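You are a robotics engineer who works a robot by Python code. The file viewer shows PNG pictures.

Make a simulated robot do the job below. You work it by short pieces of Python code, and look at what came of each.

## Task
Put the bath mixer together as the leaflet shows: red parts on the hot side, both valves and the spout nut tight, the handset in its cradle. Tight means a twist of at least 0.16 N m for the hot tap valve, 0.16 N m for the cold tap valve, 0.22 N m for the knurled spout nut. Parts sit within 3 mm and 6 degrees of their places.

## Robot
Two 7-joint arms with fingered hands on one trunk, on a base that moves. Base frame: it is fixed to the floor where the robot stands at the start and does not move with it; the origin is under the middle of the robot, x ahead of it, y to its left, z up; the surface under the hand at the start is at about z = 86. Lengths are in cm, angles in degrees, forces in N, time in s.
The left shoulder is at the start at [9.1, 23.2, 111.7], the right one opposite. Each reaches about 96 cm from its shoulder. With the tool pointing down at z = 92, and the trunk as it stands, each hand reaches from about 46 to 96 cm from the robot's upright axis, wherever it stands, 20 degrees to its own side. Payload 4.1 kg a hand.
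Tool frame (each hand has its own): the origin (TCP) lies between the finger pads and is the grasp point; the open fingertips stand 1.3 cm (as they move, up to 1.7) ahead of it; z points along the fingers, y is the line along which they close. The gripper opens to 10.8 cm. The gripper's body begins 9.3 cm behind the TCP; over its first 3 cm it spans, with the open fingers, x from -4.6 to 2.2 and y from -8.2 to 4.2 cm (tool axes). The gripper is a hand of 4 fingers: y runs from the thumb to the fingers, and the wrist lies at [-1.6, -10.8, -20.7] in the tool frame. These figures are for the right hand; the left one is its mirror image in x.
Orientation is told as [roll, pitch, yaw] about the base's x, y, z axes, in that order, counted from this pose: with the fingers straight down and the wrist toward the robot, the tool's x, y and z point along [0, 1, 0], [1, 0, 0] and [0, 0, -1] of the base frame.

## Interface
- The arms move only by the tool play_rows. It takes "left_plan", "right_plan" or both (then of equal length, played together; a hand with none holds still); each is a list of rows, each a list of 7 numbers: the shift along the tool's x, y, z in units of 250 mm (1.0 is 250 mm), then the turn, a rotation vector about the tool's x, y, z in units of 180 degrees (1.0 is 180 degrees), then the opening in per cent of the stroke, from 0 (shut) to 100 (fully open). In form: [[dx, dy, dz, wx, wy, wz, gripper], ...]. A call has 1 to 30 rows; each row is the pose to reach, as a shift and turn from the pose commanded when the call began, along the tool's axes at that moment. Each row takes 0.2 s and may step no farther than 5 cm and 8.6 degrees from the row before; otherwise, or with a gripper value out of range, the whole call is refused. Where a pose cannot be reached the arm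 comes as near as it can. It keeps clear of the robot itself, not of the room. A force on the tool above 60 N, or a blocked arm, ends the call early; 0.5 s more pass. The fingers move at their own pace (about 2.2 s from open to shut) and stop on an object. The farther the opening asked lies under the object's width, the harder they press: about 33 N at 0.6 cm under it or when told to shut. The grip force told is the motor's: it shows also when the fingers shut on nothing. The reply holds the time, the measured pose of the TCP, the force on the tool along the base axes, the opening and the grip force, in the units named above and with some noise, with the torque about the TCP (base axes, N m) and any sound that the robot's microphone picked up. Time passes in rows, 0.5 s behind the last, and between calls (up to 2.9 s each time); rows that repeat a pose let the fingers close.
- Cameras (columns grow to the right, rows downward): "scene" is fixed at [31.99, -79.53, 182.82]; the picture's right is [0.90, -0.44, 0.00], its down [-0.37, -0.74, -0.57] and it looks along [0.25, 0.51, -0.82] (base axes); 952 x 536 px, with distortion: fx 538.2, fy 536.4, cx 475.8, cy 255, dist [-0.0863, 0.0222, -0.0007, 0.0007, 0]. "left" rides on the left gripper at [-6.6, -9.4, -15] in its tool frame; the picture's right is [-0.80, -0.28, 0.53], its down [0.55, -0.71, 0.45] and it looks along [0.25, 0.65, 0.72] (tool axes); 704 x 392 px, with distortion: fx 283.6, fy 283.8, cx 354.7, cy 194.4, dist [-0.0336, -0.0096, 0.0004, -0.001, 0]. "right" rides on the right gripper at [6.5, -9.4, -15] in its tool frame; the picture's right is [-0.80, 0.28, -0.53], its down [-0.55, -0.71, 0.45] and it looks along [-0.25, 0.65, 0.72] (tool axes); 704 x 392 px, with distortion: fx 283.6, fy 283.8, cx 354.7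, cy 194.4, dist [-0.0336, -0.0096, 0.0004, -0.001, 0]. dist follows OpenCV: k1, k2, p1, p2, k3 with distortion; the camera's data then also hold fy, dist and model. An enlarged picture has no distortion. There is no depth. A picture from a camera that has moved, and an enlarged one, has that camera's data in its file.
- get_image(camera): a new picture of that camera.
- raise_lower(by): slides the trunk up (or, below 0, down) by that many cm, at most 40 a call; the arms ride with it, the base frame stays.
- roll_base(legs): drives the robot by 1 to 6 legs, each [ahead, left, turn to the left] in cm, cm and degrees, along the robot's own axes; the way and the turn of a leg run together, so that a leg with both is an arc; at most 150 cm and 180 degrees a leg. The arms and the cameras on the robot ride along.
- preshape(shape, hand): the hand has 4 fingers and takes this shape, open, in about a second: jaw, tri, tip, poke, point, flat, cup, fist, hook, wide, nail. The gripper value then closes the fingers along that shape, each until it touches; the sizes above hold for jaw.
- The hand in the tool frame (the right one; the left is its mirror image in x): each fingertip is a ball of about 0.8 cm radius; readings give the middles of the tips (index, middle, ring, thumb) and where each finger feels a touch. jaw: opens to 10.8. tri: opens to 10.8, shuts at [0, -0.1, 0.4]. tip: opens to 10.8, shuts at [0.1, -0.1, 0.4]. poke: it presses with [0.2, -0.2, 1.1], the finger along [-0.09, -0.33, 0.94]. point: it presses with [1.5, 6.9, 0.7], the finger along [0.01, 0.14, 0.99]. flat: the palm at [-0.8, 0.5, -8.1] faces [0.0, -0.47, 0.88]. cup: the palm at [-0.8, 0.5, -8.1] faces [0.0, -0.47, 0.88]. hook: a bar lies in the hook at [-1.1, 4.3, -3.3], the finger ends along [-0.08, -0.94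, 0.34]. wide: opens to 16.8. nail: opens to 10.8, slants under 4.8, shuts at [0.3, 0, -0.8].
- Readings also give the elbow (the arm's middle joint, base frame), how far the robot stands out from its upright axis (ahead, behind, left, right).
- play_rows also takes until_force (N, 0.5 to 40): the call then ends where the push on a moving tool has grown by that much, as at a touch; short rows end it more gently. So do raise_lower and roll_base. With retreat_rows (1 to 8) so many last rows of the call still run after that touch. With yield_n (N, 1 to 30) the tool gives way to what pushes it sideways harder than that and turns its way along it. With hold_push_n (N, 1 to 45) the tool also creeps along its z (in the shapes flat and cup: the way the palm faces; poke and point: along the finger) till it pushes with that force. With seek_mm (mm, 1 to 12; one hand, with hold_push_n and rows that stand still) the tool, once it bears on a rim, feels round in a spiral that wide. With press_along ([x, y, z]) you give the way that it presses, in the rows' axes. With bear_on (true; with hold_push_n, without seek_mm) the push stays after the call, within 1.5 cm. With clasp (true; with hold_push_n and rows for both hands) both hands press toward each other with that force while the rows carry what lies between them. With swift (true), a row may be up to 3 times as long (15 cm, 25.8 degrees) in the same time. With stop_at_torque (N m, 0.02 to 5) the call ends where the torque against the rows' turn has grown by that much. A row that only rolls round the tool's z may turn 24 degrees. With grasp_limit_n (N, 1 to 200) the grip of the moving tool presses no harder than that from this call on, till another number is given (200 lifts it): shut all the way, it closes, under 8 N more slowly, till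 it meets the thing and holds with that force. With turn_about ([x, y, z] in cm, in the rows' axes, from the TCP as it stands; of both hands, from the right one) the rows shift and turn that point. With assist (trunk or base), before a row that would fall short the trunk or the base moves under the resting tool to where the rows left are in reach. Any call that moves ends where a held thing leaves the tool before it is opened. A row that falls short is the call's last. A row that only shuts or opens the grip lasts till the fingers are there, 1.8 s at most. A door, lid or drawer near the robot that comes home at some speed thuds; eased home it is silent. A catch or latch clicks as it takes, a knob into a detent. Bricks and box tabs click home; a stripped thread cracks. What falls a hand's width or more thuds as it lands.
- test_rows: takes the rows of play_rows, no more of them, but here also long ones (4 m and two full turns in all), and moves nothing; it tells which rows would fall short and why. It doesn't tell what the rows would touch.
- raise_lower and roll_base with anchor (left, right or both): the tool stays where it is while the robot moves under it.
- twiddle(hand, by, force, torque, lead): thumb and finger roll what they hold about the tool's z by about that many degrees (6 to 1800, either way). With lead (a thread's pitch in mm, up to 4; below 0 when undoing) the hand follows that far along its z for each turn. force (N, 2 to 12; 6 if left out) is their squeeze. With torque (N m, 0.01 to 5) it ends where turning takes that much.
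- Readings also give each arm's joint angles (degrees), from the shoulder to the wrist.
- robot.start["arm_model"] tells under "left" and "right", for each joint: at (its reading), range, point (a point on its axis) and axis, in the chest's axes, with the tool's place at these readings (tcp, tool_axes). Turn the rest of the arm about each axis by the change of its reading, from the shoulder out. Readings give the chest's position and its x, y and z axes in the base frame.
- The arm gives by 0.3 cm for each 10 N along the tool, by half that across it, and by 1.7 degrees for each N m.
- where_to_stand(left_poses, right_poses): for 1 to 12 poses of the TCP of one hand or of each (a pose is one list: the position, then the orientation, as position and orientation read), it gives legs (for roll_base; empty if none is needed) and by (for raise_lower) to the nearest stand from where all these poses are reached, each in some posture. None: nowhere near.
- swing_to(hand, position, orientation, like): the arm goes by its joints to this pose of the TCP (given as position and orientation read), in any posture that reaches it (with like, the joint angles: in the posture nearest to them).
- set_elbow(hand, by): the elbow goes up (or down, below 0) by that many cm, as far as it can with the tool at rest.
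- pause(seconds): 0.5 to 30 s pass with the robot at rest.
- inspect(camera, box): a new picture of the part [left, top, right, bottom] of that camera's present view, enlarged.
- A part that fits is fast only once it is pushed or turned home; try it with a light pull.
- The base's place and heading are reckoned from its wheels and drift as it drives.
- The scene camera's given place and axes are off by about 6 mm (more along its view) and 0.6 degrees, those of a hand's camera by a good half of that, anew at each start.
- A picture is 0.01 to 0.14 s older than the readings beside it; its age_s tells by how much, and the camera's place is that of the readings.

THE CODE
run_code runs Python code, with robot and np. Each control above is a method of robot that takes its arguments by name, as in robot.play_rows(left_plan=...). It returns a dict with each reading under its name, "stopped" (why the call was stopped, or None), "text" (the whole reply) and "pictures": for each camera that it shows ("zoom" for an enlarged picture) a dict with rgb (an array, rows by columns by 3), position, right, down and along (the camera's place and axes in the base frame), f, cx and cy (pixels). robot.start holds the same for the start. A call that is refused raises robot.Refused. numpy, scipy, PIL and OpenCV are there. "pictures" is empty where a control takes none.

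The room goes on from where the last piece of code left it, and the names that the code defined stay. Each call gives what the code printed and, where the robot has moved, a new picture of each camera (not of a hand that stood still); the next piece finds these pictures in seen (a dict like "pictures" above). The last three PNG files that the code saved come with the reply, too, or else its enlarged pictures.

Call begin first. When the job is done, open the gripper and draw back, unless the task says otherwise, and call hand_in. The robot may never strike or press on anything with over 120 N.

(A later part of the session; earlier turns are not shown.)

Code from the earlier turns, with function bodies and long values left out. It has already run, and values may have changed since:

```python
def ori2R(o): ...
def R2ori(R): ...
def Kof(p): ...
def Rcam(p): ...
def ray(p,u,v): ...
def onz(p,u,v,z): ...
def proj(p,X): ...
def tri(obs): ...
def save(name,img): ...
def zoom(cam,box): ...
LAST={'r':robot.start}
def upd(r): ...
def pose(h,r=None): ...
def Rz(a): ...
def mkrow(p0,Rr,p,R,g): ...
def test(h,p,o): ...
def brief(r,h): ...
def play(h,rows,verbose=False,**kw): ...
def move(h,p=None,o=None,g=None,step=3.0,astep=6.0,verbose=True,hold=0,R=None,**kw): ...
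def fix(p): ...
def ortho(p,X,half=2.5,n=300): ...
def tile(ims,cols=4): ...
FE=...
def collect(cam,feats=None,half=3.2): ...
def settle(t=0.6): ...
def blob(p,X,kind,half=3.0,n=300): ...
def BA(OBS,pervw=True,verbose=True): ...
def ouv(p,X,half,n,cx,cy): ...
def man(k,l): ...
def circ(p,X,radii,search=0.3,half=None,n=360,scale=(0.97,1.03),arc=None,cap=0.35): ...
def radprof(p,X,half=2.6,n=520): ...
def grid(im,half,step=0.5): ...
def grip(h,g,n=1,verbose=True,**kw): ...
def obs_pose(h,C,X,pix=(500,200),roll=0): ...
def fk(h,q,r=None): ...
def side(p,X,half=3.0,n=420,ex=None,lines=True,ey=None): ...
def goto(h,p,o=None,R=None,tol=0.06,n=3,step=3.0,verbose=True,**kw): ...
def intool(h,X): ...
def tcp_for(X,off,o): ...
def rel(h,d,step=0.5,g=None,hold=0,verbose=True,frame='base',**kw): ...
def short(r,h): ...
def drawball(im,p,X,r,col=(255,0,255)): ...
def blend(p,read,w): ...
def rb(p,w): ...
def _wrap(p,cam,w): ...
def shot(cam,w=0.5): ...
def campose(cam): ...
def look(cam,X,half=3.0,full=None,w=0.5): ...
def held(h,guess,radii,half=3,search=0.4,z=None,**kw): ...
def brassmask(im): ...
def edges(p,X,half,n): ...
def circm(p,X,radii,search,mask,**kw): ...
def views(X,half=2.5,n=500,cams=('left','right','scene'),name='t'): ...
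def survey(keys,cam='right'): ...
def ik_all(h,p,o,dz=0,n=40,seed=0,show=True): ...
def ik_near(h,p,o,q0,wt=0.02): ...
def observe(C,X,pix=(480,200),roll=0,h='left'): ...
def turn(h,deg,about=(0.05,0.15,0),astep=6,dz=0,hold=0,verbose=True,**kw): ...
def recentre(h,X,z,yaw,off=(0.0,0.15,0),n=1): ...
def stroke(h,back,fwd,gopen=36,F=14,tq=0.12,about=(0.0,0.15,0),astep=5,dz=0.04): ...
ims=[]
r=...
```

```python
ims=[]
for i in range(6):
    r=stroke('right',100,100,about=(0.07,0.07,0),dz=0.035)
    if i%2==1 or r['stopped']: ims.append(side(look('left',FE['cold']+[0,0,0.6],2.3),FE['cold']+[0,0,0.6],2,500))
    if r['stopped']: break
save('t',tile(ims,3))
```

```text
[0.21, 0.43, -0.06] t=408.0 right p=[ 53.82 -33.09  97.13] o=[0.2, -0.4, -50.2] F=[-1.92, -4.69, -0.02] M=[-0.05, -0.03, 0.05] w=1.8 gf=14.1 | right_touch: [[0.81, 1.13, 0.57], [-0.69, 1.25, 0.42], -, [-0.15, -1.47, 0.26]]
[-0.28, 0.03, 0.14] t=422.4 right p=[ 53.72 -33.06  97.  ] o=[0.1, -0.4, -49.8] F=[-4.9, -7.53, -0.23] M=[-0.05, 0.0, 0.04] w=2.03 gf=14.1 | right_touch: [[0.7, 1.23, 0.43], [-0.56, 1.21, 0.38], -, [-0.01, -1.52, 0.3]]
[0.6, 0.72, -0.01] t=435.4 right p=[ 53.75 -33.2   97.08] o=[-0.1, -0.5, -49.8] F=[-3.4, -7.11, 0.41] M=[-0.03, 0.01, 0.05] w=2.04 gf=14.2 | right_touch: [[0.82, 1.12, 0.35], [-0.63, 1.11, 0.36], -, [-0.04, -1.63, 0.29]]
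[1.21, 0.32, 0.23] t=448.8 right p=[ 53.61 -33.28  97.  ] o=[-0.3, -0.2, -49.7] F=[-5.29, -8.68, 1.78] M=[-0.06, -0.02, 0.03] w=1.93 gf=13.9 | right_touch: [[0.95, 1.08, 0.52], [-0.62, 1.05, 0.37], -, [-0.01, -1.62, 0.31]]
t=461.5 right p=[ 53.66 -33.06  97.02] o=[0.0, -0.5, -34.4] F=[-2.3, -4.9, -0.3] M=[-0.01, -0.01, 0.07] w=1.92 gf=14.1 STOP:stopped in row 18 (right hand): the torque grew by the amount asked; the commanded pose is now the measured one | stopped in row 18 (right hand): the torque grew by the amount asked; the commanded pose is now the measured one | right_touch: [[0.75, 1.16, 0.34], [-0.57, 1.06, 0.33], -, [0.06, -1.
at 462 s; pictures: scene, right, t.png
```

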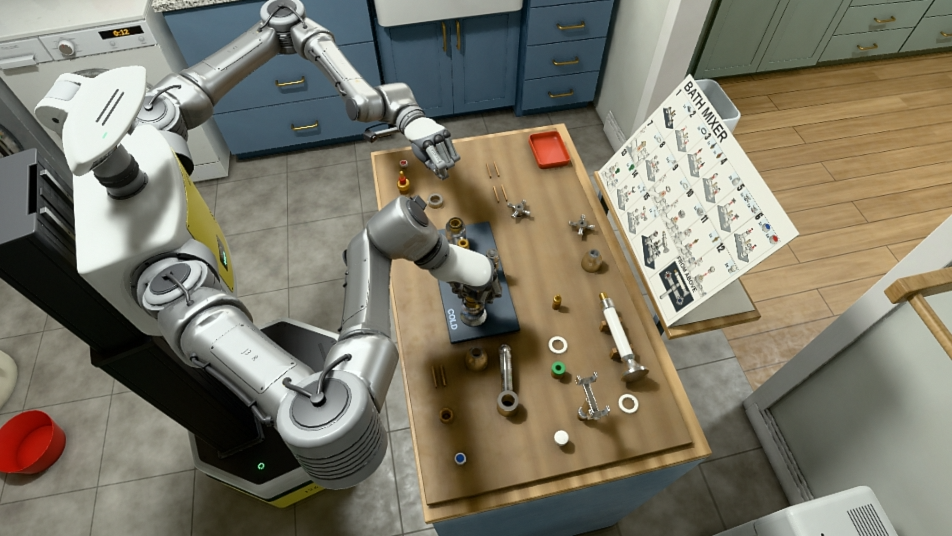

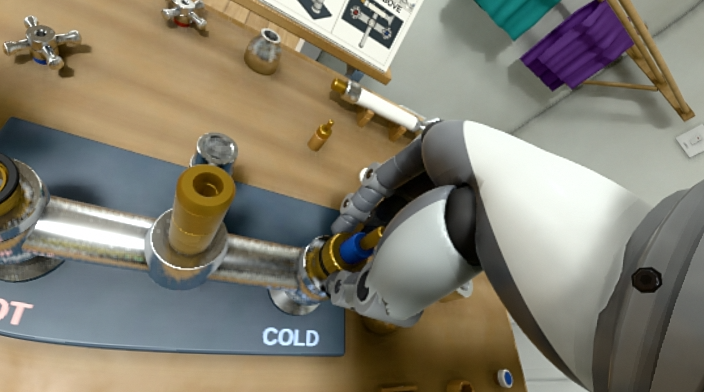

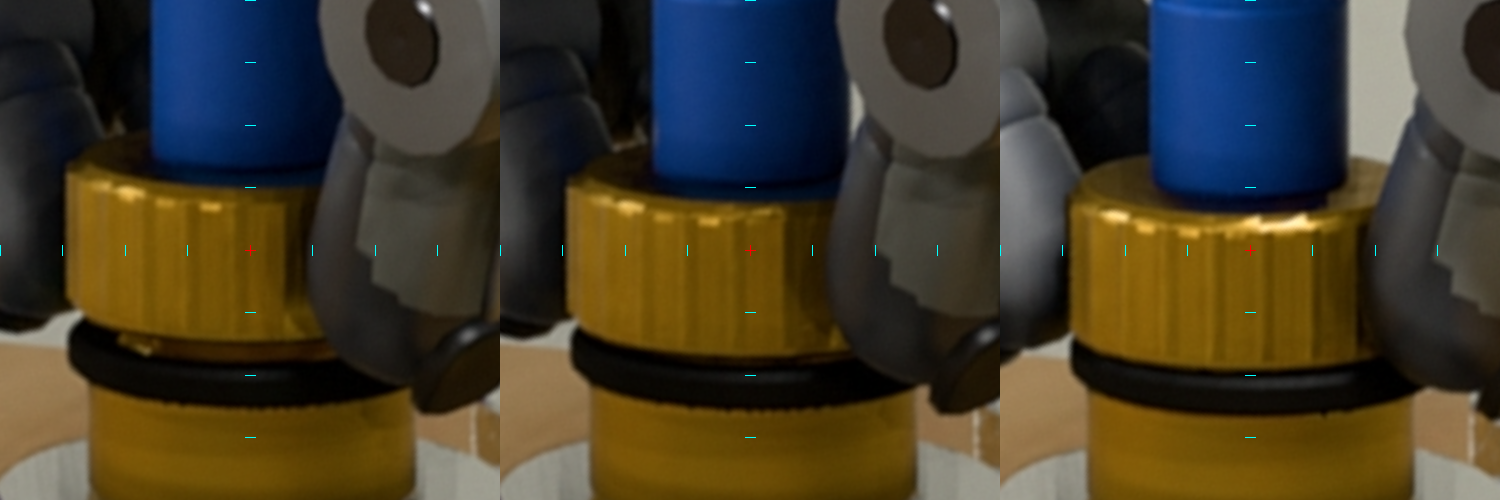

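```python
def wrench(h,n=3):
    M=[];F=[]
    for i in range(n):
        r=settle(0.5); M.append(r[h+'_moment']); F.append(r[h+'_mean force'])
    return np.mean(F,0),np.mean(M,0)
def tighten(h,target,maxdeg=60,step=3,about=(0.03,0.1,0),M0=0):
    tot=0
    while tot<maxdeg:
        r=turn(h,step,about,astep=1.5,hold=1,verbose=False); tot+=step
        m=[r[h+'_moment'][2]]; F,M=wrench(h,2); mz=(2*M[2]+m[0])/3-M0
        print(f"{tot:.0f}deg yaw={LAST['r'][h+'_orientation'][2]} Mz={mz:.3f} F={F} w={LAST['r'][h+'_grip_width']}")
        if r['stopped'] or mz>target: break
        if mz>target*0.7: step=min(step,2)
    return mz
grip('right',36,4,verbose=False)
r=turn('right',-70,astep=8,hold=1,until_force=6,verbose=False)
r=recentre('right',FE['cold'],97.02,35,off=(0.03,0.12,0)); print(short(r,'right'))
print('free',wrench('right',4))
r=grip('right',0,6,grasp_limit_n=24); print(wrench('right',3))
mz=tighten('right',0.2,45)
```

```text
t=468.4 right p=[ 53.64 -33.01  96.95] o=[-0.1, 0.2, 35.0] F=[0.5, 0.5, 0.2] M=[0.03, -0.04, 0.02] w=3.9 gf=0.0
free (array([ 0.  , -0.03, -0.16]), array([ 0.  , -0.01, -0.  ]))
t=472.9 right p=[ 53.85 -33.13  96.91] o=[-0.1, 0.1, 35.0] F=[0.49, -0.49, 0.06] M=[0.01, -0.04, -0.01] w=1.95 gf=23.5 | right joints allow a turn about the tool's z of: [140.0, -200.0] | right_touch: [[0.77, 1.25, 0.36], [-0.68, 1.35, 0.26], -, [0.06, -1.26, 0.13]] [[1.04, 1.69, 0.34], [-1.04, 1.68, 0.31], [-2.72, -0.57, -7.09], [-0.13, -1.85, 0.16]]
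(array([ 0.83, -1.48, -0.14]), array([ 0.03, -0.05,  0.01]))
3deg yaw=32.0 Mz=0.143 F=[ 1.57 -2.31  0.43] w=1.87
5deg yaw=29.8 Mz=0.167 F=[ 1.17 -2.06  0.09] w=1.84
7deg yaw=28.3 Mz=0.190 F=[0.06 1.1  0.52] w=1.84
9deg yaw=26.1 Mz=0.207 F=[ 2.77 -0.22  0.48] w=1.84
at 483 s; pictures: scene, right
```

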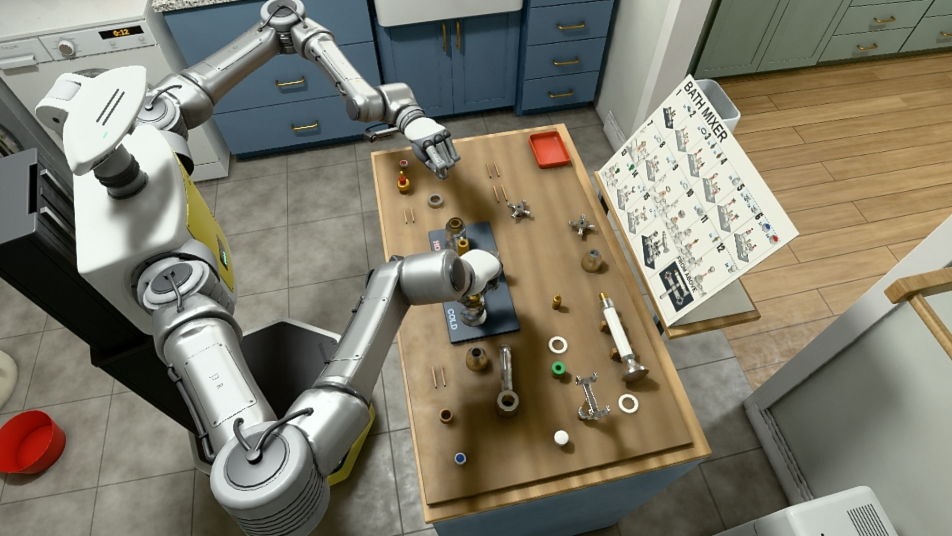

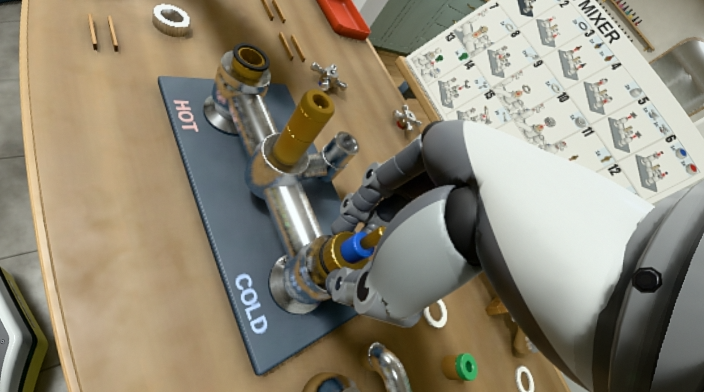

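```python
X=FE['cold']+[0,0,0.6]; i1=side(look('left',X,2.3),X,2,500)
mz=tighten('right',0.245,8,step=2); print(wrench('right',4))
i2=side(look('left',X,2.3),X,2,500)
grip('right',40,5,verbose=False); r=rel('right',[0,0,7],0.7,until_force=4)
i3=side(look('left',X,2.3),X,2,500)
save('t',tile([i1,i2,i3],3))
```

```text
2deg yaw=24.1 Mz=0.187 F=[2.65 0.33 0.54] w=1.81
4deg yaw=22.3 Mz=0.243 F=[ 1.24 -2.81  1.46] w=1.81
6deg yaw=20.6 Mz=0.267 F=[ 3.13 -0.41  1.16] w=1.8
(array([ 3.43, -0.44,  1.23]), array([ 0.01, -0.05,  0.27]))
t=496.8 right p=[ 53.72 -33.   104.02] o=[0.2, 0.0, 20.0] F=[0.5, -0.1, -0.3] M=[-0.01, 0.03, 0.0] w=4.28 gf=0.1
at 497 s; pictures: scene, right, t.png
```

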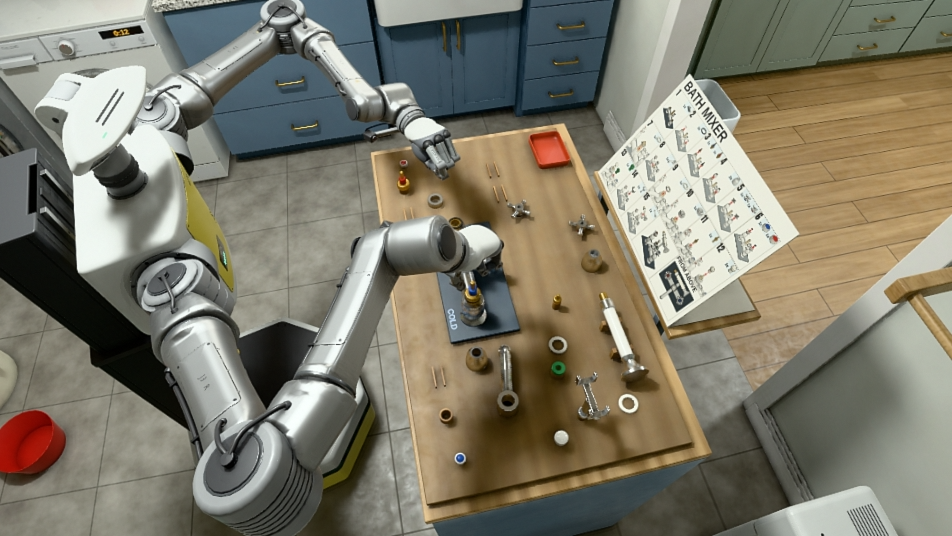

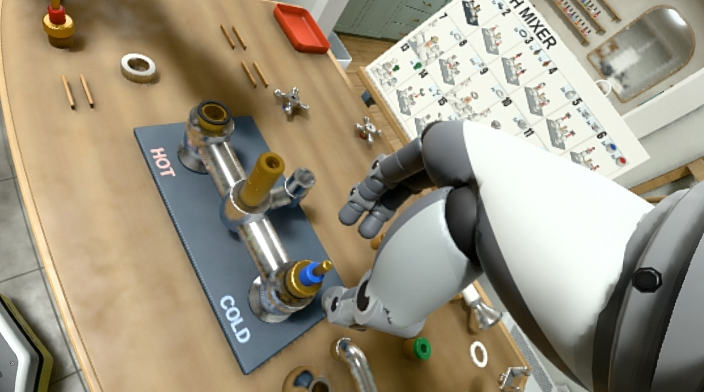

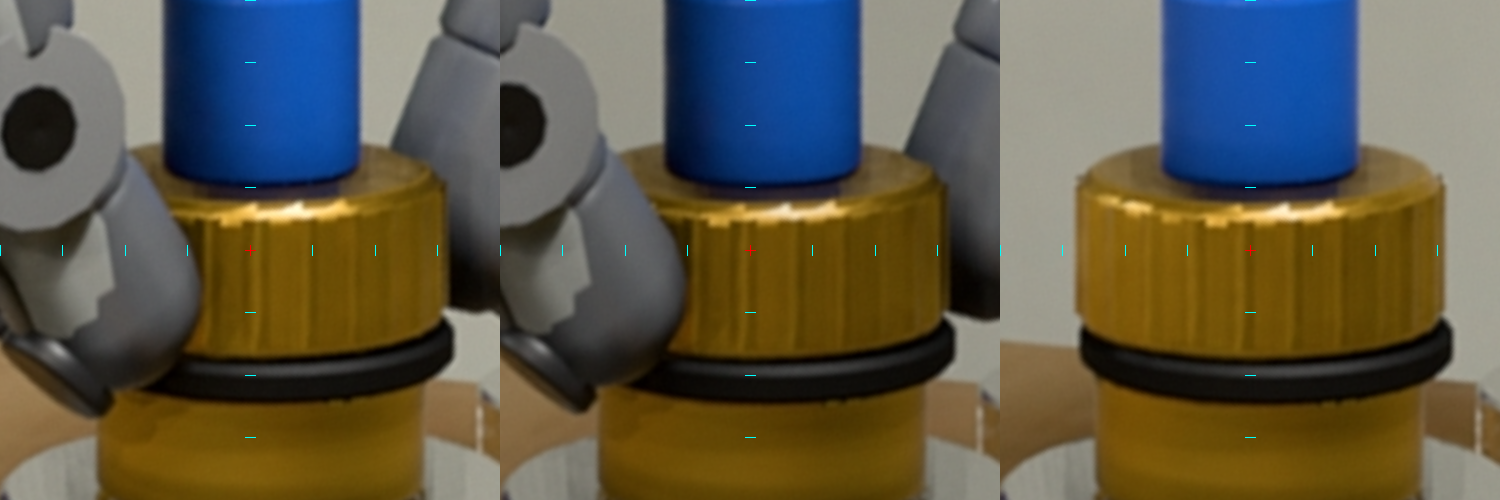

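```python
r=rel('right',[0,0,5],2,verbose=False)
r=move('right',[52,-46,109],[0,0,40],verbose=False)
LAST['r']=robot.preshape(shape='fist',hand='right')
for C in ([40,-58,106],[46,-60,106],[64,-58,108]):
    P,R=obs_pose('right',C,FE['hot'],(225,200),0); print(C,P,R2ori(R),'wrist',P+R@[-1.6,-10.8,-20.7],test('right',P,R2ori(R)))
r=rel('left',[0,8,8],2,verbose=False)
r=move('left',[54,6,108],[0,0,-20]); print(r['left_joint angles'],r['left_elbow'])
LAST['r']=robot.preshape(shape='tri',hand='left'); r=grip('left',48,6)
```

```text
[40, -58, 106] [ 54.25 -45.89 103.45] [ -1.75 -50.01  63.  ] wrist [ 44.75 -66.68 108.5 ] every row is in reach
[46, -60, 106] [ 58.46 -46.06 103.44] [ -1.75 -49.99  70.87] wrist [ 51.89 -67.94 108.51] every row is in reach
[64, -58, 108] [ 70.01 -40.47 104.45] [ -2.08 -46.58  94.24] wrist [ 72.52 -62.83 110.87] right hand would fall short: row 1 (row 1: joint 6 at its end (1 is at the shoulder); short by 1.5 cm and 5.0 degrees; no clear posture reaches the la
t=506.5 left p=[ 54.12   5.81 108.09] o=[-0.2, 0.2, -19.8] F=[1.8, 0.1, -0.1] M=[0.01, 0.0, 0.01] w=0.0 gf=0.0 | left joints allow a turn about the tool's z of: [230.0, -150.0]
[96.0, 60.3, -65.3, 133.6, 76.3, -81.0, 78.1] [38.76, 45.1, 123.67]
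t=510.0 left p=[ 54.06   5.96 108.08] o=[-0.1, 0.1, -19.9] F=[0.09, 0.23, -0.05] M=[-0.03, -0.01, -0.03] w=5.09 gf=0.1 | left joints allow a turn about the tool's z of: [230.0, -150.0] [[-0.89, 3.29, 0.41], [0.9, 3.29, 0.51], [2.72, -0.77, -6.09], [0.27, -3.4, 0.22]]
at 510 s; pictures: scene, right, left
```

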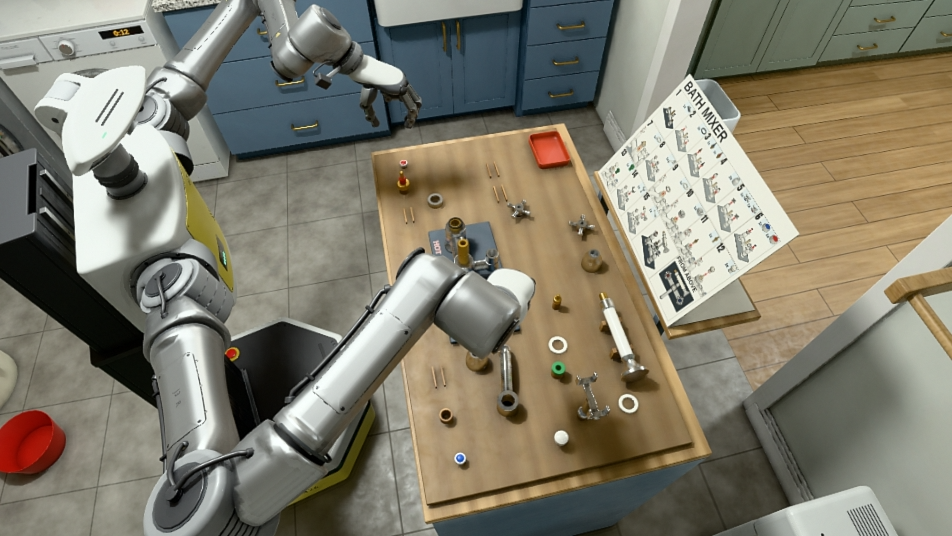

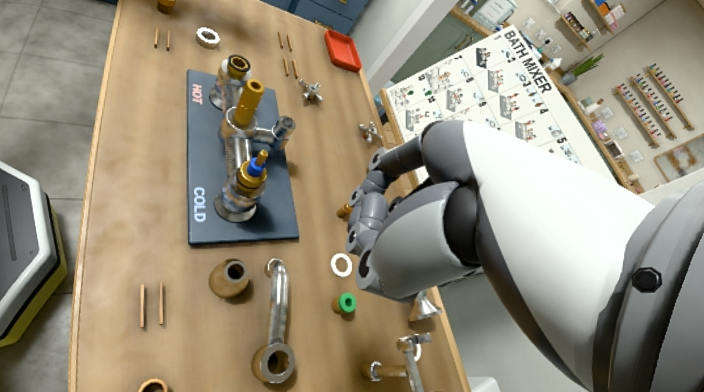

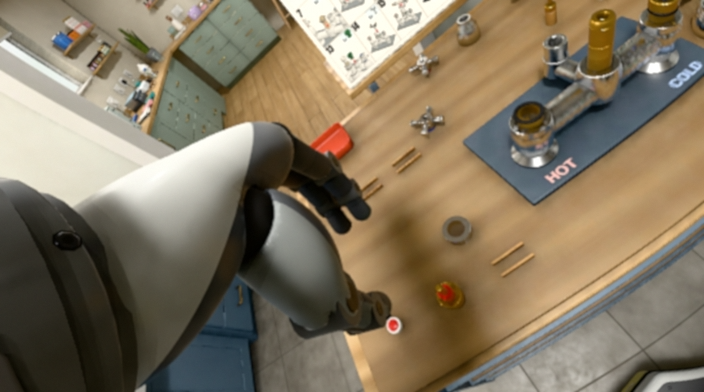

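```python
observe([34,-53,106],FE['hot'],(225,200),0,h='right')
r=move('left',[50,3,102],[0,0,-10],verbose=False); settle()
FE['vR']=np.array([54.2,5.4,89.55])
zs=views(FE['vR']+[0,0,1],half=4,n=560)
```

```text
observer [ 50.07 -43.47 103.32] [151.0, 132.9, -145.6, 107.5, 164.9, -48.3, -77.5]
left right= [ 0.46 -0.89] elev 59; right right= [ 0.95 -0.32] elev 14; scene right= [ 0.97 -0.25] elev 47; 70px/cm
at 515 s; pictures: scene, right, left, t.png
```

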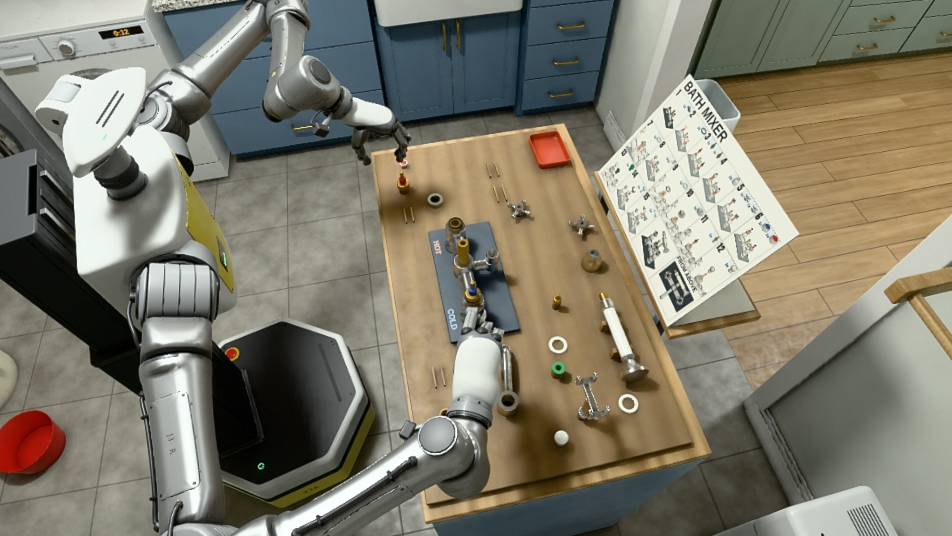

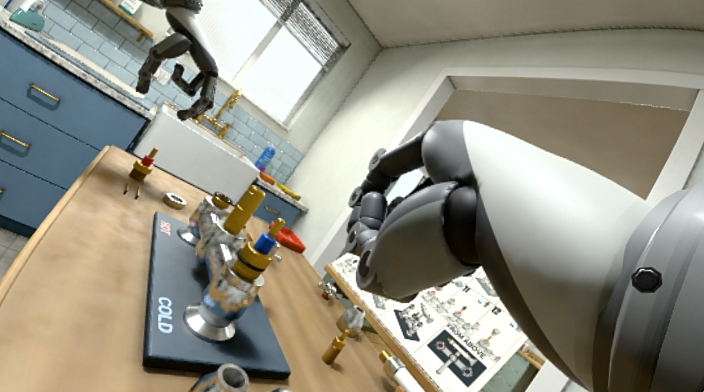

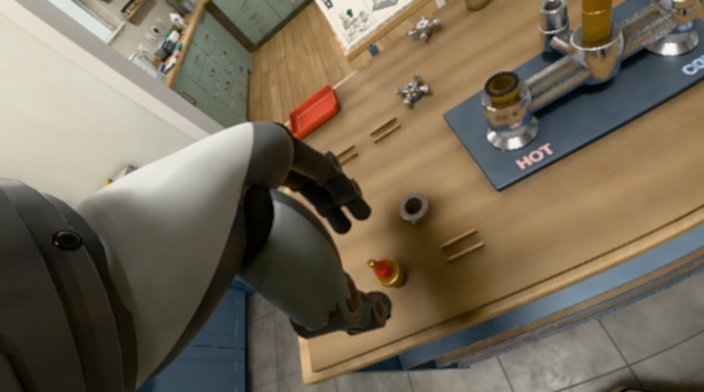

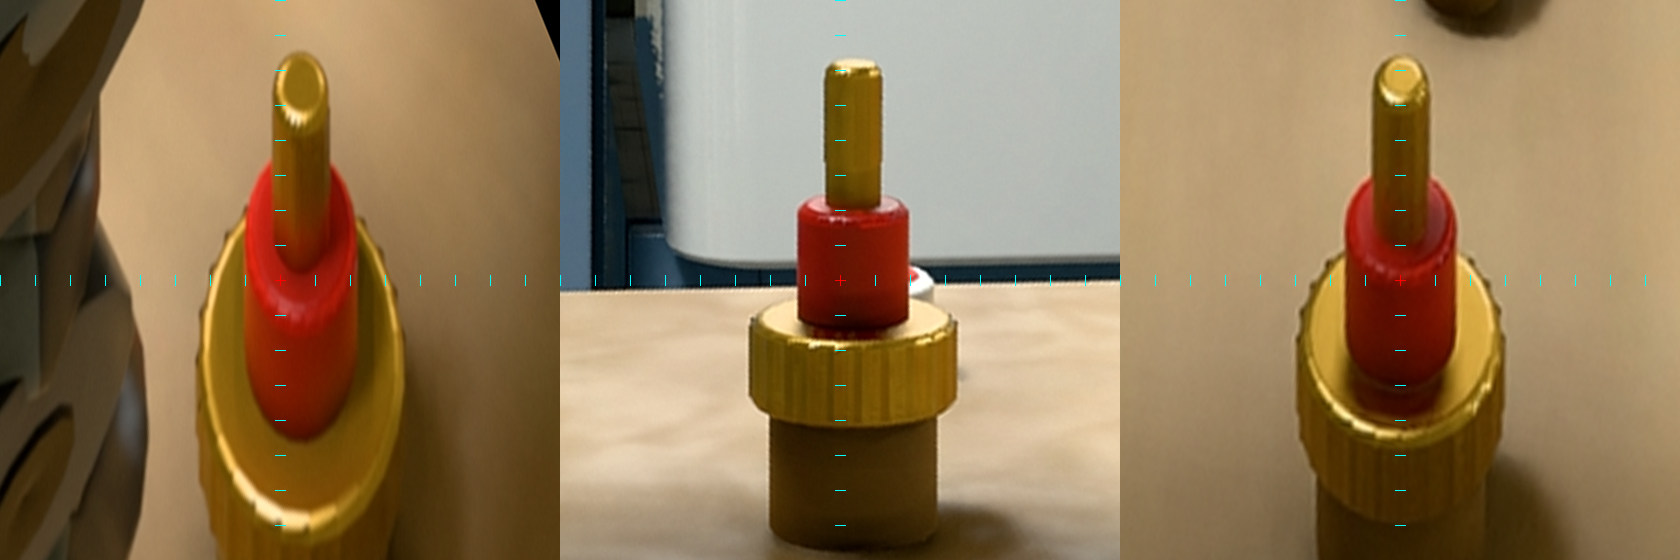

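```python
FE['vR']=np.array([54.14,5.03,89.55])
o=[0,0,-10]
r=goto('left',tcp_for(FE['vR'],[0,0.15,7],o),o,n=1)
r=move('left',tcp_for(FE['vR'],[0,0.15,0.4],o),o,step=0.5,until_force=3,hold=2)
z=look('left',FE['vR']+[0,0,1.5],3.5,w=1)
c1=circ(z,FE['vR']+[0,0,0.6],[1.40],0.4,scale=(0.98,1.02)); print(intool('left',c1['X']),c1['s'],intool('left',FE['vR']),r['left_fingertips'])
X=FE['vR']+[0,0,1]
save('t',tile([side(z,X,3.5,490),side(look('right',X,4),X,3.5,490),side(look('scene',X,4),X,3.5,490)],3))
```

```text
t=517.2 left p=[54.01  4.89 96.73] o=[-0.1, 0.1, -9.5] F=[0.3, 0.0, -0.1] M=[-0.04, -0.01, -0.01] w=5.1 gf=0.0
t=520.9 left p=[53.83  5.29 89.78] o=[-0.1, 0.1, -10.2] F=[0.15, 0.07, -0.18] M=[0.01, 0.0, 0.01] w=5.1 gf=0.1 | left joints allow a turn about the tool's z of: [260.0, -80.0]
[-0.09  0.14 -0.37] 0.968 [-0.2   0.35  0.23] [[-0.87, 3.37, 0.41], [0.9, 3.29, 0.51], [2.72, -0.77, -6.09], [0.27, -3.4, 0.22]]
at 521 s; pictures: scene, left, t.png
```

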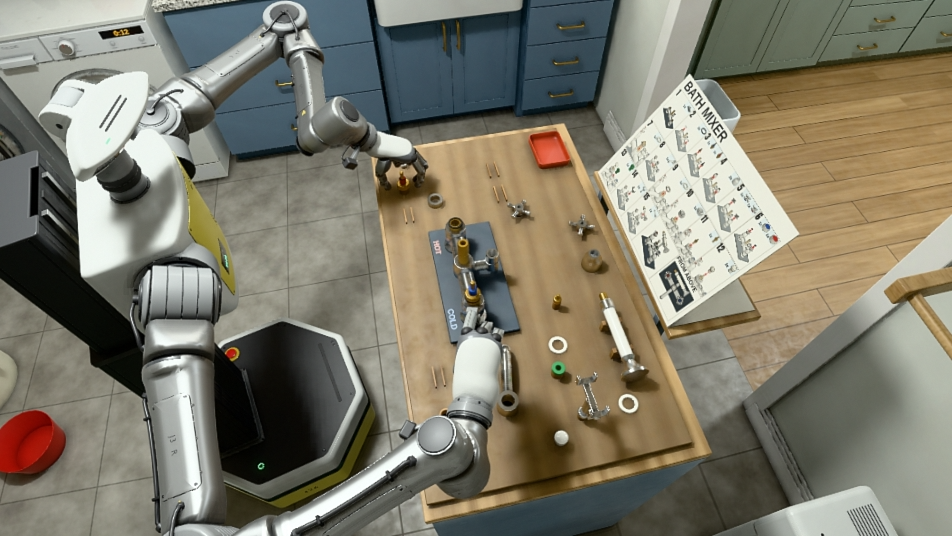

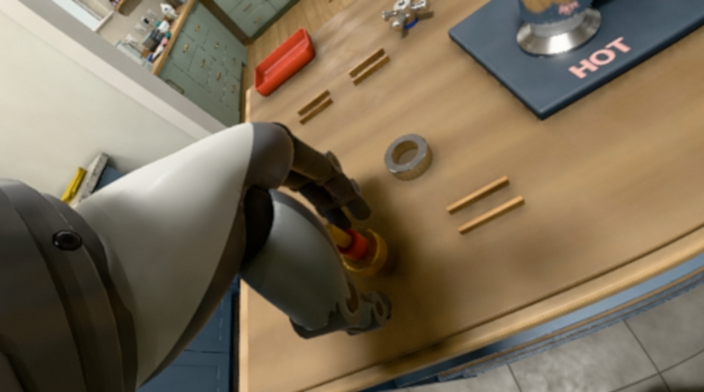

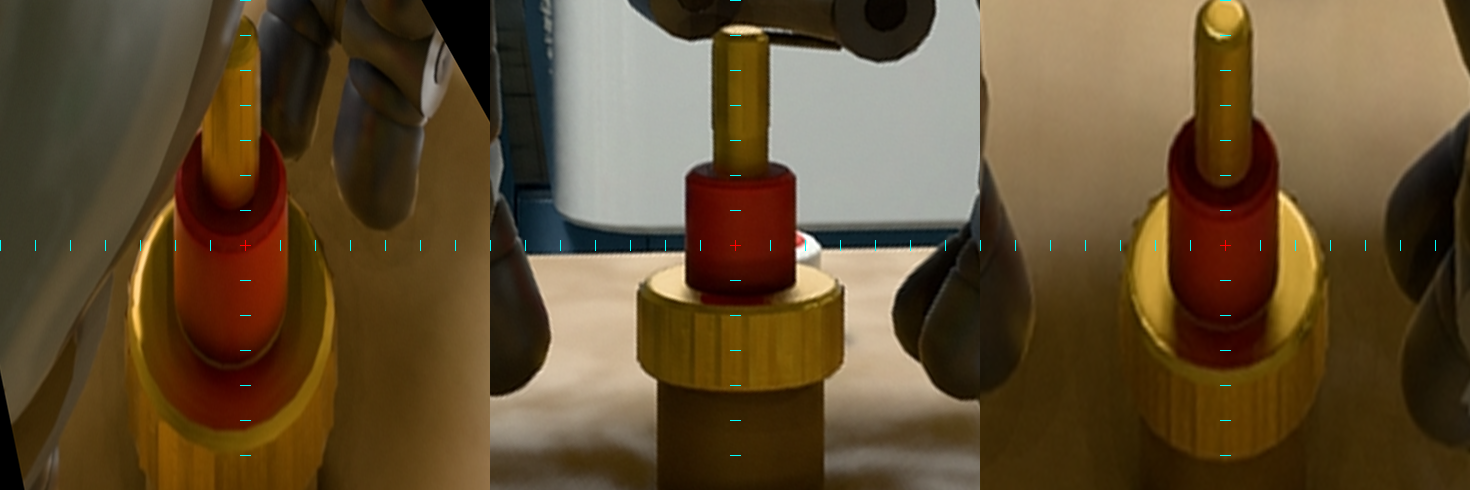

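```python
r=rel('left',[0,0,0.18],0.1,g=32,hold=3,verbose=False)
r=grip('left',0,8,grasp_limit_n=12)
r=rel('left',[0,0,3],0.3,until_force=8)
r=rel('left',[0,0,11],1.5,verbose=False)
o=[0,0,10]; off=[-0.05,0.17,2.6]; T=tcp_for(FE['hot'],off,o)
r=move('left',[T[0],T[1],104],o,step=2,astep=5); print(r['left_joint angles'],r['left_elbow'])
r=goto('left',T+[0,0,1.3],o,step=1.0,n=1)
r=rel('left',[0,0,-0.7],0.2,hold=2); print(brief(r,'left'),r['left_joint angles'])
zs=views(FE['hot']+[0,0,2.5],half=4.5,n=560)
```

```text
t=525.5 left p=[53.98  5.21 89.91] o=[-0.1, 0.1, -10.2] F=[0.14, 0.18, -0.12] M=[0.0, -0.01, 0.01] w=2.44 gf=12.4 | left joints allow a turn about the tool's z of: [260.0, -80.0] | left_touch: [[-0.73, 1.59, 0.42], [0.7, 1.44, 0.41], -, [-0.12, -1.1, 0.29]] [[-0.92, 1.97, 0.36], [0.92, 1.92, 0.4], [2.75, -0.39, -7.06], [-0.05, -1.86, 0.2]]
t=528.0 left p=[53.93  5.18 92.95] o=[-0.1, 0.1, -10.2] F=[0.0, 0.0, -1.4] M=[-0.04, -0.01, 0.0] w=2.44 gf=12.2 | left_touch: [[-0.75, 1.49, 0.43], [0.7, 1.36, 0.37], -, [-0.14, -1.22, 0.35]]
t=532.8 left p=[ 57.76 -15.74 104.  ] o=[0.0, -0.3, 10.2] F=[-0.2, 0.4, -0.5] M=[-0.01, -0.02, -0.01] w=2.47 gf=12.3 | left joints allow a turn about the tool's z of: [180.0, -70.0] | left_touch: [[-0.75, 1.48, 0.44], [0.63, 1.3, 0.4], -, [-0.14, -1.31, 0.19]]
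[108.5, 20.9, -76.1, 101.8, 73.2, -97.9, 111.9] [45.17, 18.86, 124.07]
t=535.9 left p=[ 57.95 -15.49  99.78] o=[-0.2, 0.0, 9.9] F=[-0.1, 0.1, -0.3] M=[-0.01, -0.04, 0.01] w=2.46 gf=11.4
t=537.6 left p=[ 58.01 -15.44  99.  ] o=[-0.2, 0.0, 9.9] F=[-0.06, 0.01, -0.86] M=[0.01, -0.01, 0.03] w=2.46 gf=11.7 | left_touch: [[-0.61, 1.46, 0.4], [0.58, 1.32, 0.38], -, [-0.1, -1.29, 0.33]]
t=537.6 left p=[ 58.01 -15.44  99.  ] o=[-0.2, 0.0, 9.9] F=[-0.06, 0.01, -0.86] M=[0.01, -0.01, 0.03] w=2.46 gf=11.7 | left joints allow a turn about the tool's z of: [180.0, -80.0] | left_touch: [[-0.61, 1.46, 0.4], [0.58, 1.32, 0.38], -, [-0.1, -1.29, 0.33]] [104.2, 20.0, -79.0, 103.8, 68.8, -96.1, 114.6]
left right= [ 0.68 -0.73] elev 55; right right= [ 0.84 -0.54] elev 10; scene right= [ 0.92 -0.38] elev 51; 62px/cm
at 538 s; pictures: scene, left, t.png
```

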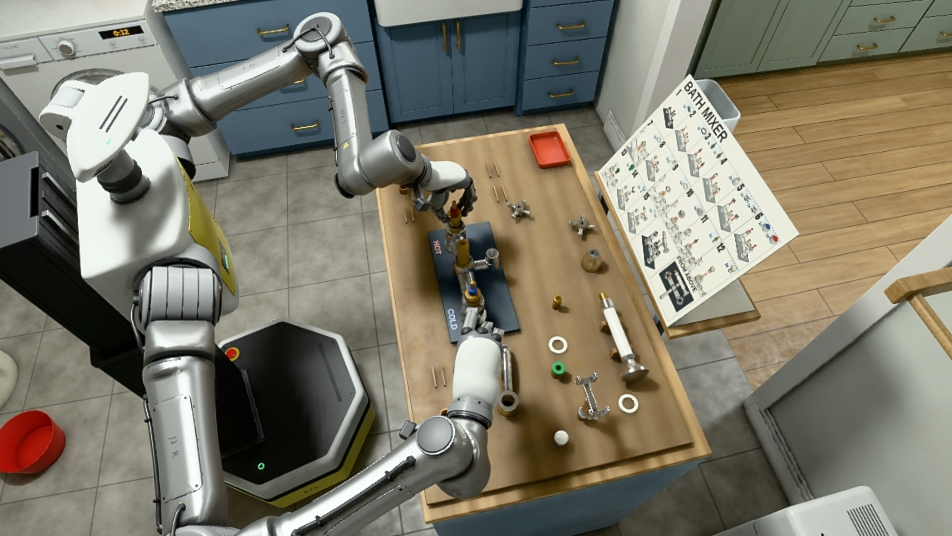

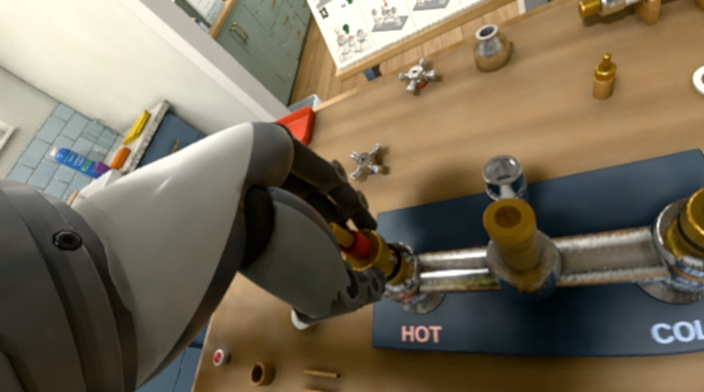

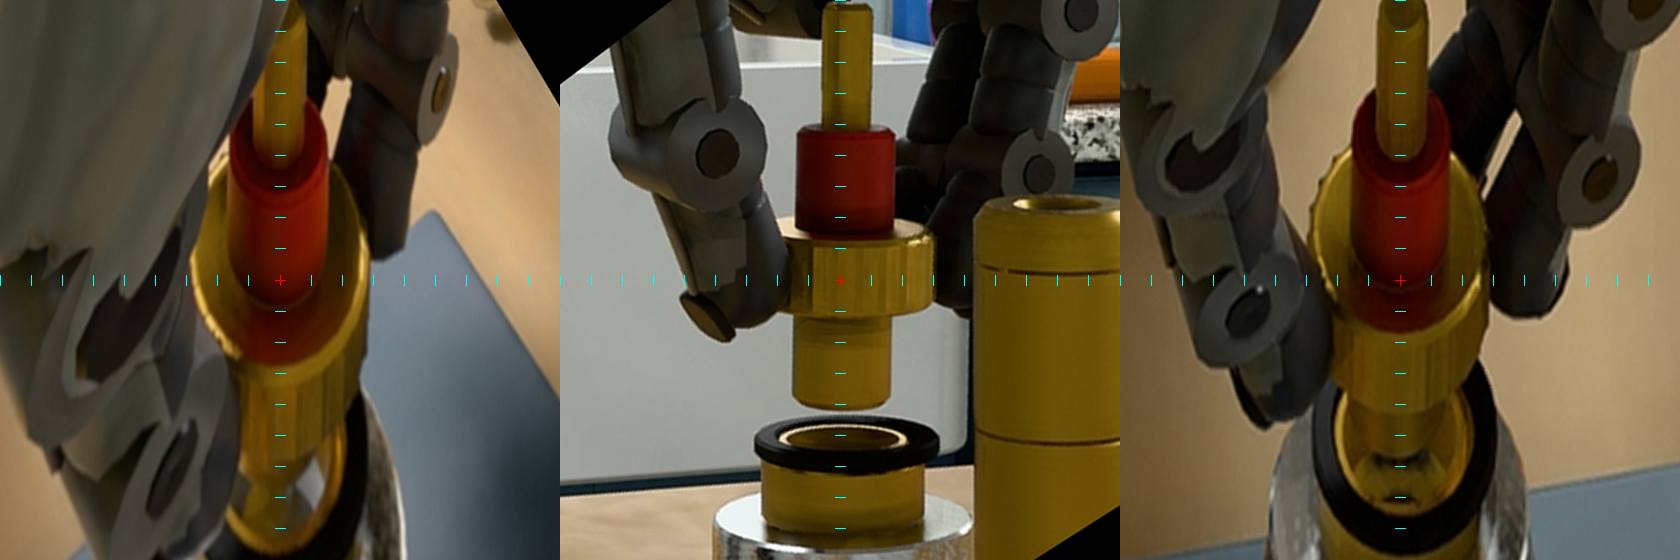

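```python
r=rel('left',[0.04,0.07,-0.3],0.1,hold=1,verbose=False)
r=rel('left',[0.0,0.0,-1.8],0.08,until_force=4)
zs=views(FE['hot']+[0,0,0.8])
```

```text
t=543.8 left p=[ 57.96 -15.52  97.42] o=[-0.1, 0.0, 10.0] F=[1.5, 1.8, 0.7] M=[-0.01, -0.07, 0.01] w=2.34 gf=12.1 STOP:stopped in row 21 (left hand): the force on the tool changed by as much as was asked; the commanded pose now lies on the row's line, as far along as the tool got | stopped in row 21 (left hand): the force on the tool changed by as much as was asked; the commanded pose now lies on the row's line, as far along as the tool got | left_touch: [[-0.73, 1.49, 0.36], [0.6, 1.33, 0.42], -, [-0.05, -1.26, 0.29]]
left right= [ 0.69 -0.72] elev 55; right right= [ 0.85 -0.53] elev 12; scene right= [ 0.92 -0.38] elev 51; 100px/cm
at 544 s; pictures: scene, left, t.png
```

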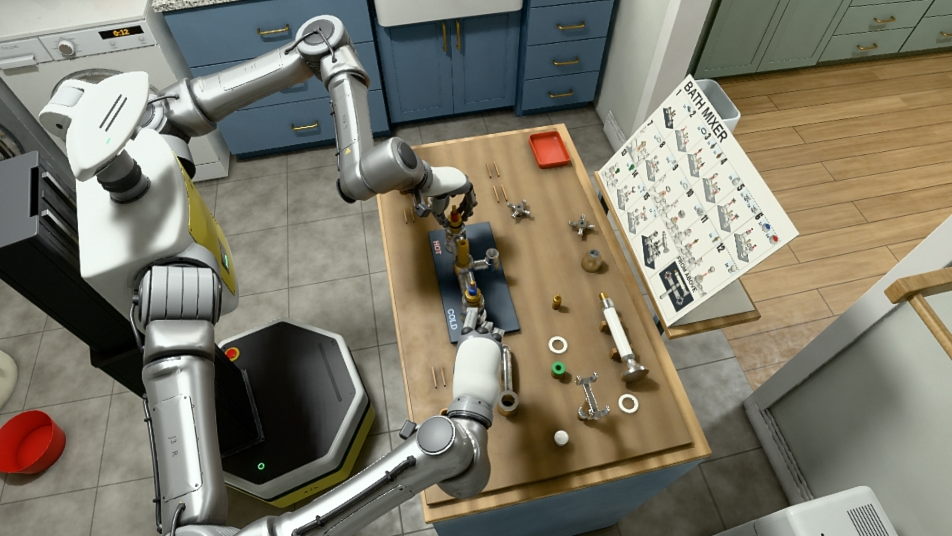

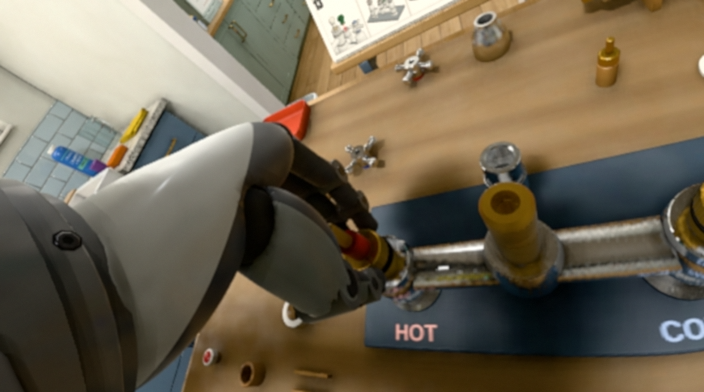

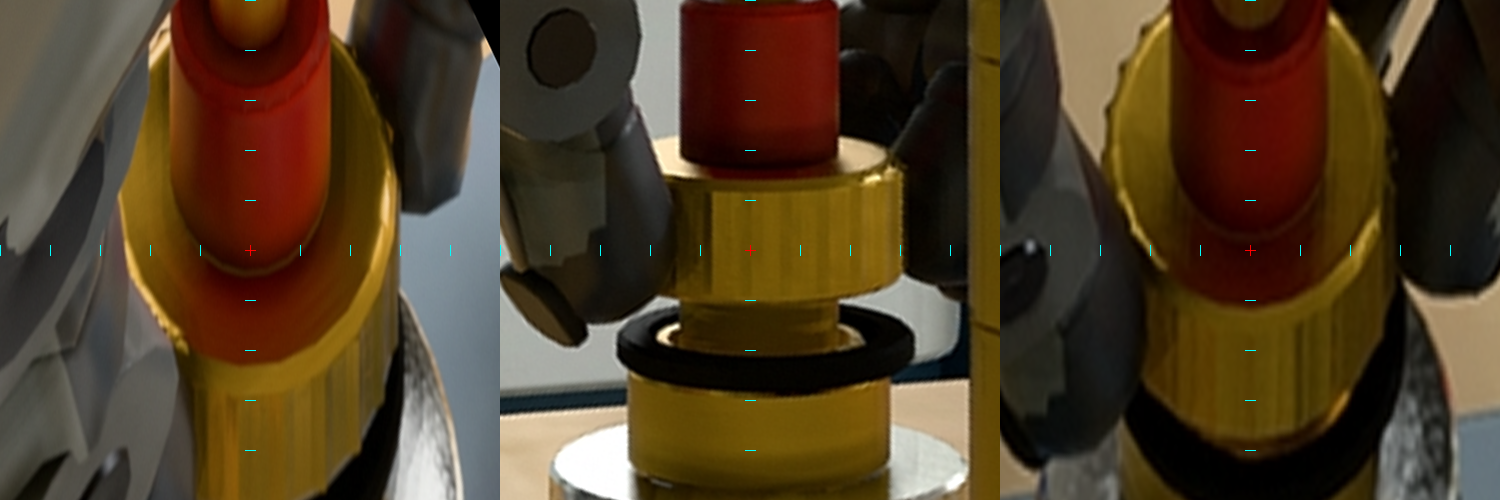

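```python
X=FE['hot']+[0,0,0.6]; ims=[]
r=turn('left',90,about=(-0.03,0.12,0),astep=4,hold_push_n=3.5,stop_at_torque=0.12,hold=0); print(r['left_joint angles'])
ims.append(side(look('right',X,2.3),X,2,500))
if not r['stopped']:
    grip('left',36,4,verbose=False)
    r=turn('left',-100,(0,0.12,0),astep=8,verbose=False,hold=1,until_force=6)
    r=recentre('left',FE['hot'],97.42,20,off=(-0.03,0.12,0)); print(short(r,'left'))
    for i in range(2):
        r=stroke('left',100 if i else 0,100,about=(-0.03,0.12,0))
        ims.append(side(look('right',X,2.3),X,2,500))
        if r['stopped']: break
save('t',tile(ims,3))
```

```text
t=548.9 left p=[ 58.33 -15.39  97.38] o=[0.0, 0.0, -79.8] F=[4.7, 0.0, 2.1] M=[0.02, 0.0, 0.02] w=2.36 gf=11.4 | left_touch: [[-0.67, 1.57, 0.36], [0.6, 1.46, 0.45], -, [0.01, -1.21, 0.23]]
[93.0, 31.4, -70.9, 100.9, 90.8, -55.0, 10.4]
t=556.8 left p=[ 58.1  -15.58  97.54] o=[-0.2, 0.1, 19.7] F=[-0.2, -0.2, -0.9] M=[0.01, 0.0, 0.0] w=3.97 gf=0.1
[0.87, 0.16, -0.04] t=565.0 left p=[ 58.08 -15.5   97.27] o=[0.0, -0.1, -80.4] F=[-5.61, 1.4, -0.4] M=[0.0, 0.03, 0.0] w=2.34 gf=13.8 | left_touch: [[-0.6, 1.34, 0.42], [0.7, 1.26, 0.41], -, [0.18, -1.44, 0.24]]
[0.07, 0.17, 0.21] t=578.4 left p=[ 58.07 -15.36  97.54] o=[0.0, -0.1, -80.4] F=[-4.31, 3.18, 0.12] M=[-0.02, 0.01, 0.04] w=2.01 gf=13.7 | left_touch: [[-0.84, 1.37, 0.57], [0.78, 1.31, 0.43], -, [0.01, -1.28, 0.27]]
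at 578 s; pictures: scene, left, t.png
```

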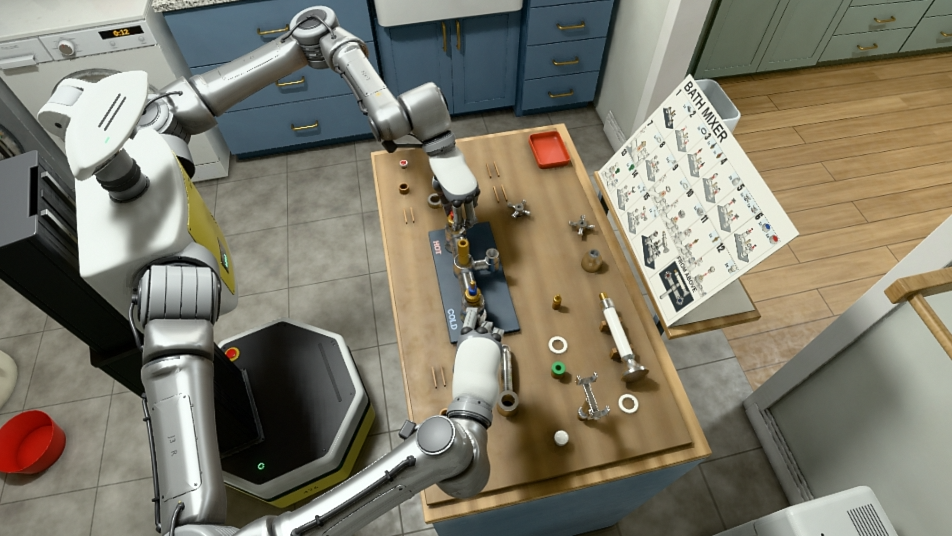

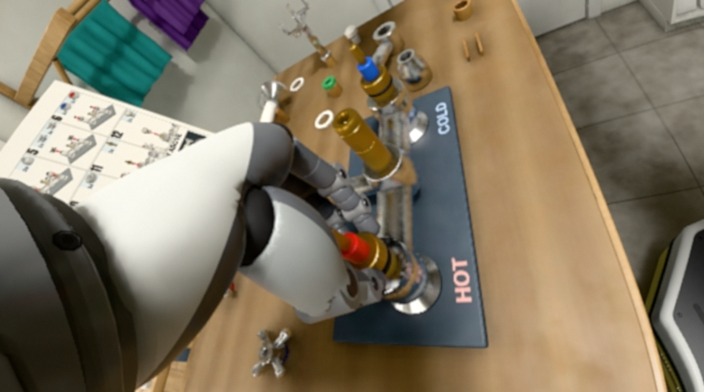

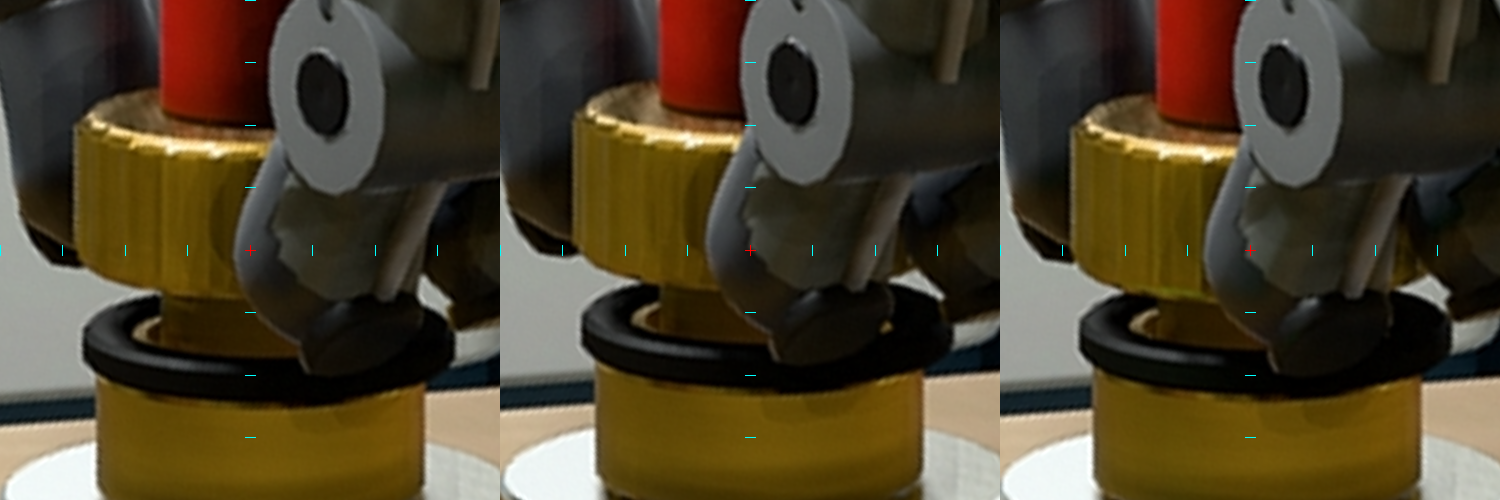

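```python
ims=[]
for i in range(6):
    r=stroke('left',100,100,about=(-0.06,0.15,0),dz=0.04)
    if i%2==1 or r['stopped']: ims.append(side(look('right',X,2.3),X,2,500))
    if r['stopped']: break
save('t',tile(ims,3))
```

```text
[1.1, 0.05, 0.07] t=591.9 left p=[ 58.32 -15.51  97.3 ] o=[0.1, -0.2, -80.6] F=[-4.6, 2.51, 0.25] M=[0.03, 0.03, 0.01] w=2.18 gf=14.4 | left_touch: [[-0.7, 1.28, 0.39], [0.55, 1.32, 0.27], -, [-0.04, -1.44, 0.31]]
[1.58, 0.95, 0.09] t=605.3 left p=[ 58.07 -15.4   97.23] o=[0.0, -0.2, -80.4] F=[-5.25, 0.61, 0.26] M=[-0.04, 0.03, 0.04] w=2.09 gf=14.3 | left_touch: [[-0.67, 1.23, 0.37], [0.78, 1.37, 0.43], -, [0.08, -1.52, 0.32]]
[1.48, 0.83, -0.11] t=618.5 left p=[ 58.15 -15.54  97.24] o=[0.1, -0.2, -80.2] F=[-2.99, -0.27, 0.18] M=[-0.05, 0.04, -0.01] w=2.09 gf=14.0 | left_touch: [[-0.65, 1.24, 0.5], [0.72, 1.3, 0.47], -, [0.01, -1.44, 0.25]]
[1.52, 0.44, 0.13] t=631.0 left p=[ 58.08 -15.53  97.12] o=[0.0, -0.1, -80.1] F=[-5.15, 0.91, -0.22] M=[-0.01, 0.01, 0.04] w=2.26 gf=13.6 | left_touch: [[-0.54, 1.22, 0.32], [0.65, 1.5, 0.34], -, [0.1, -1.32, 0.19]]
[1.52, 0.42, 0.15] t=643.7 left p=[ 58.12 -15.4   97.09] o=[0.1, -0.3, -80.4] F=[-5.86, 0.64, -0.16] M=[0.01, 0.03, 0.01] w=2.07 gf=14.4 | left_touch: [[-0.71, 1.24, 0.51], [0.72, 1.35, 0.48], -, [0.1, -1.32, 0.23]]
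[0.59, 0.35, 0.32] t=656.6 left p=[ 58.15 -15.48  96.96] o=[-0.1, -0.2, -80.1] F=[-2.74, 0.77, 0.21] M=[-0.01, 0.03, 0.04] w=2.17 gf=14.1 | left_touch: [[-0.64, 1.37, 0.36], [0.62, 1.25, 0.39], -, [-0.03, -1.39, 0.36]]
at 657 s; pictures: scene, t.png
```

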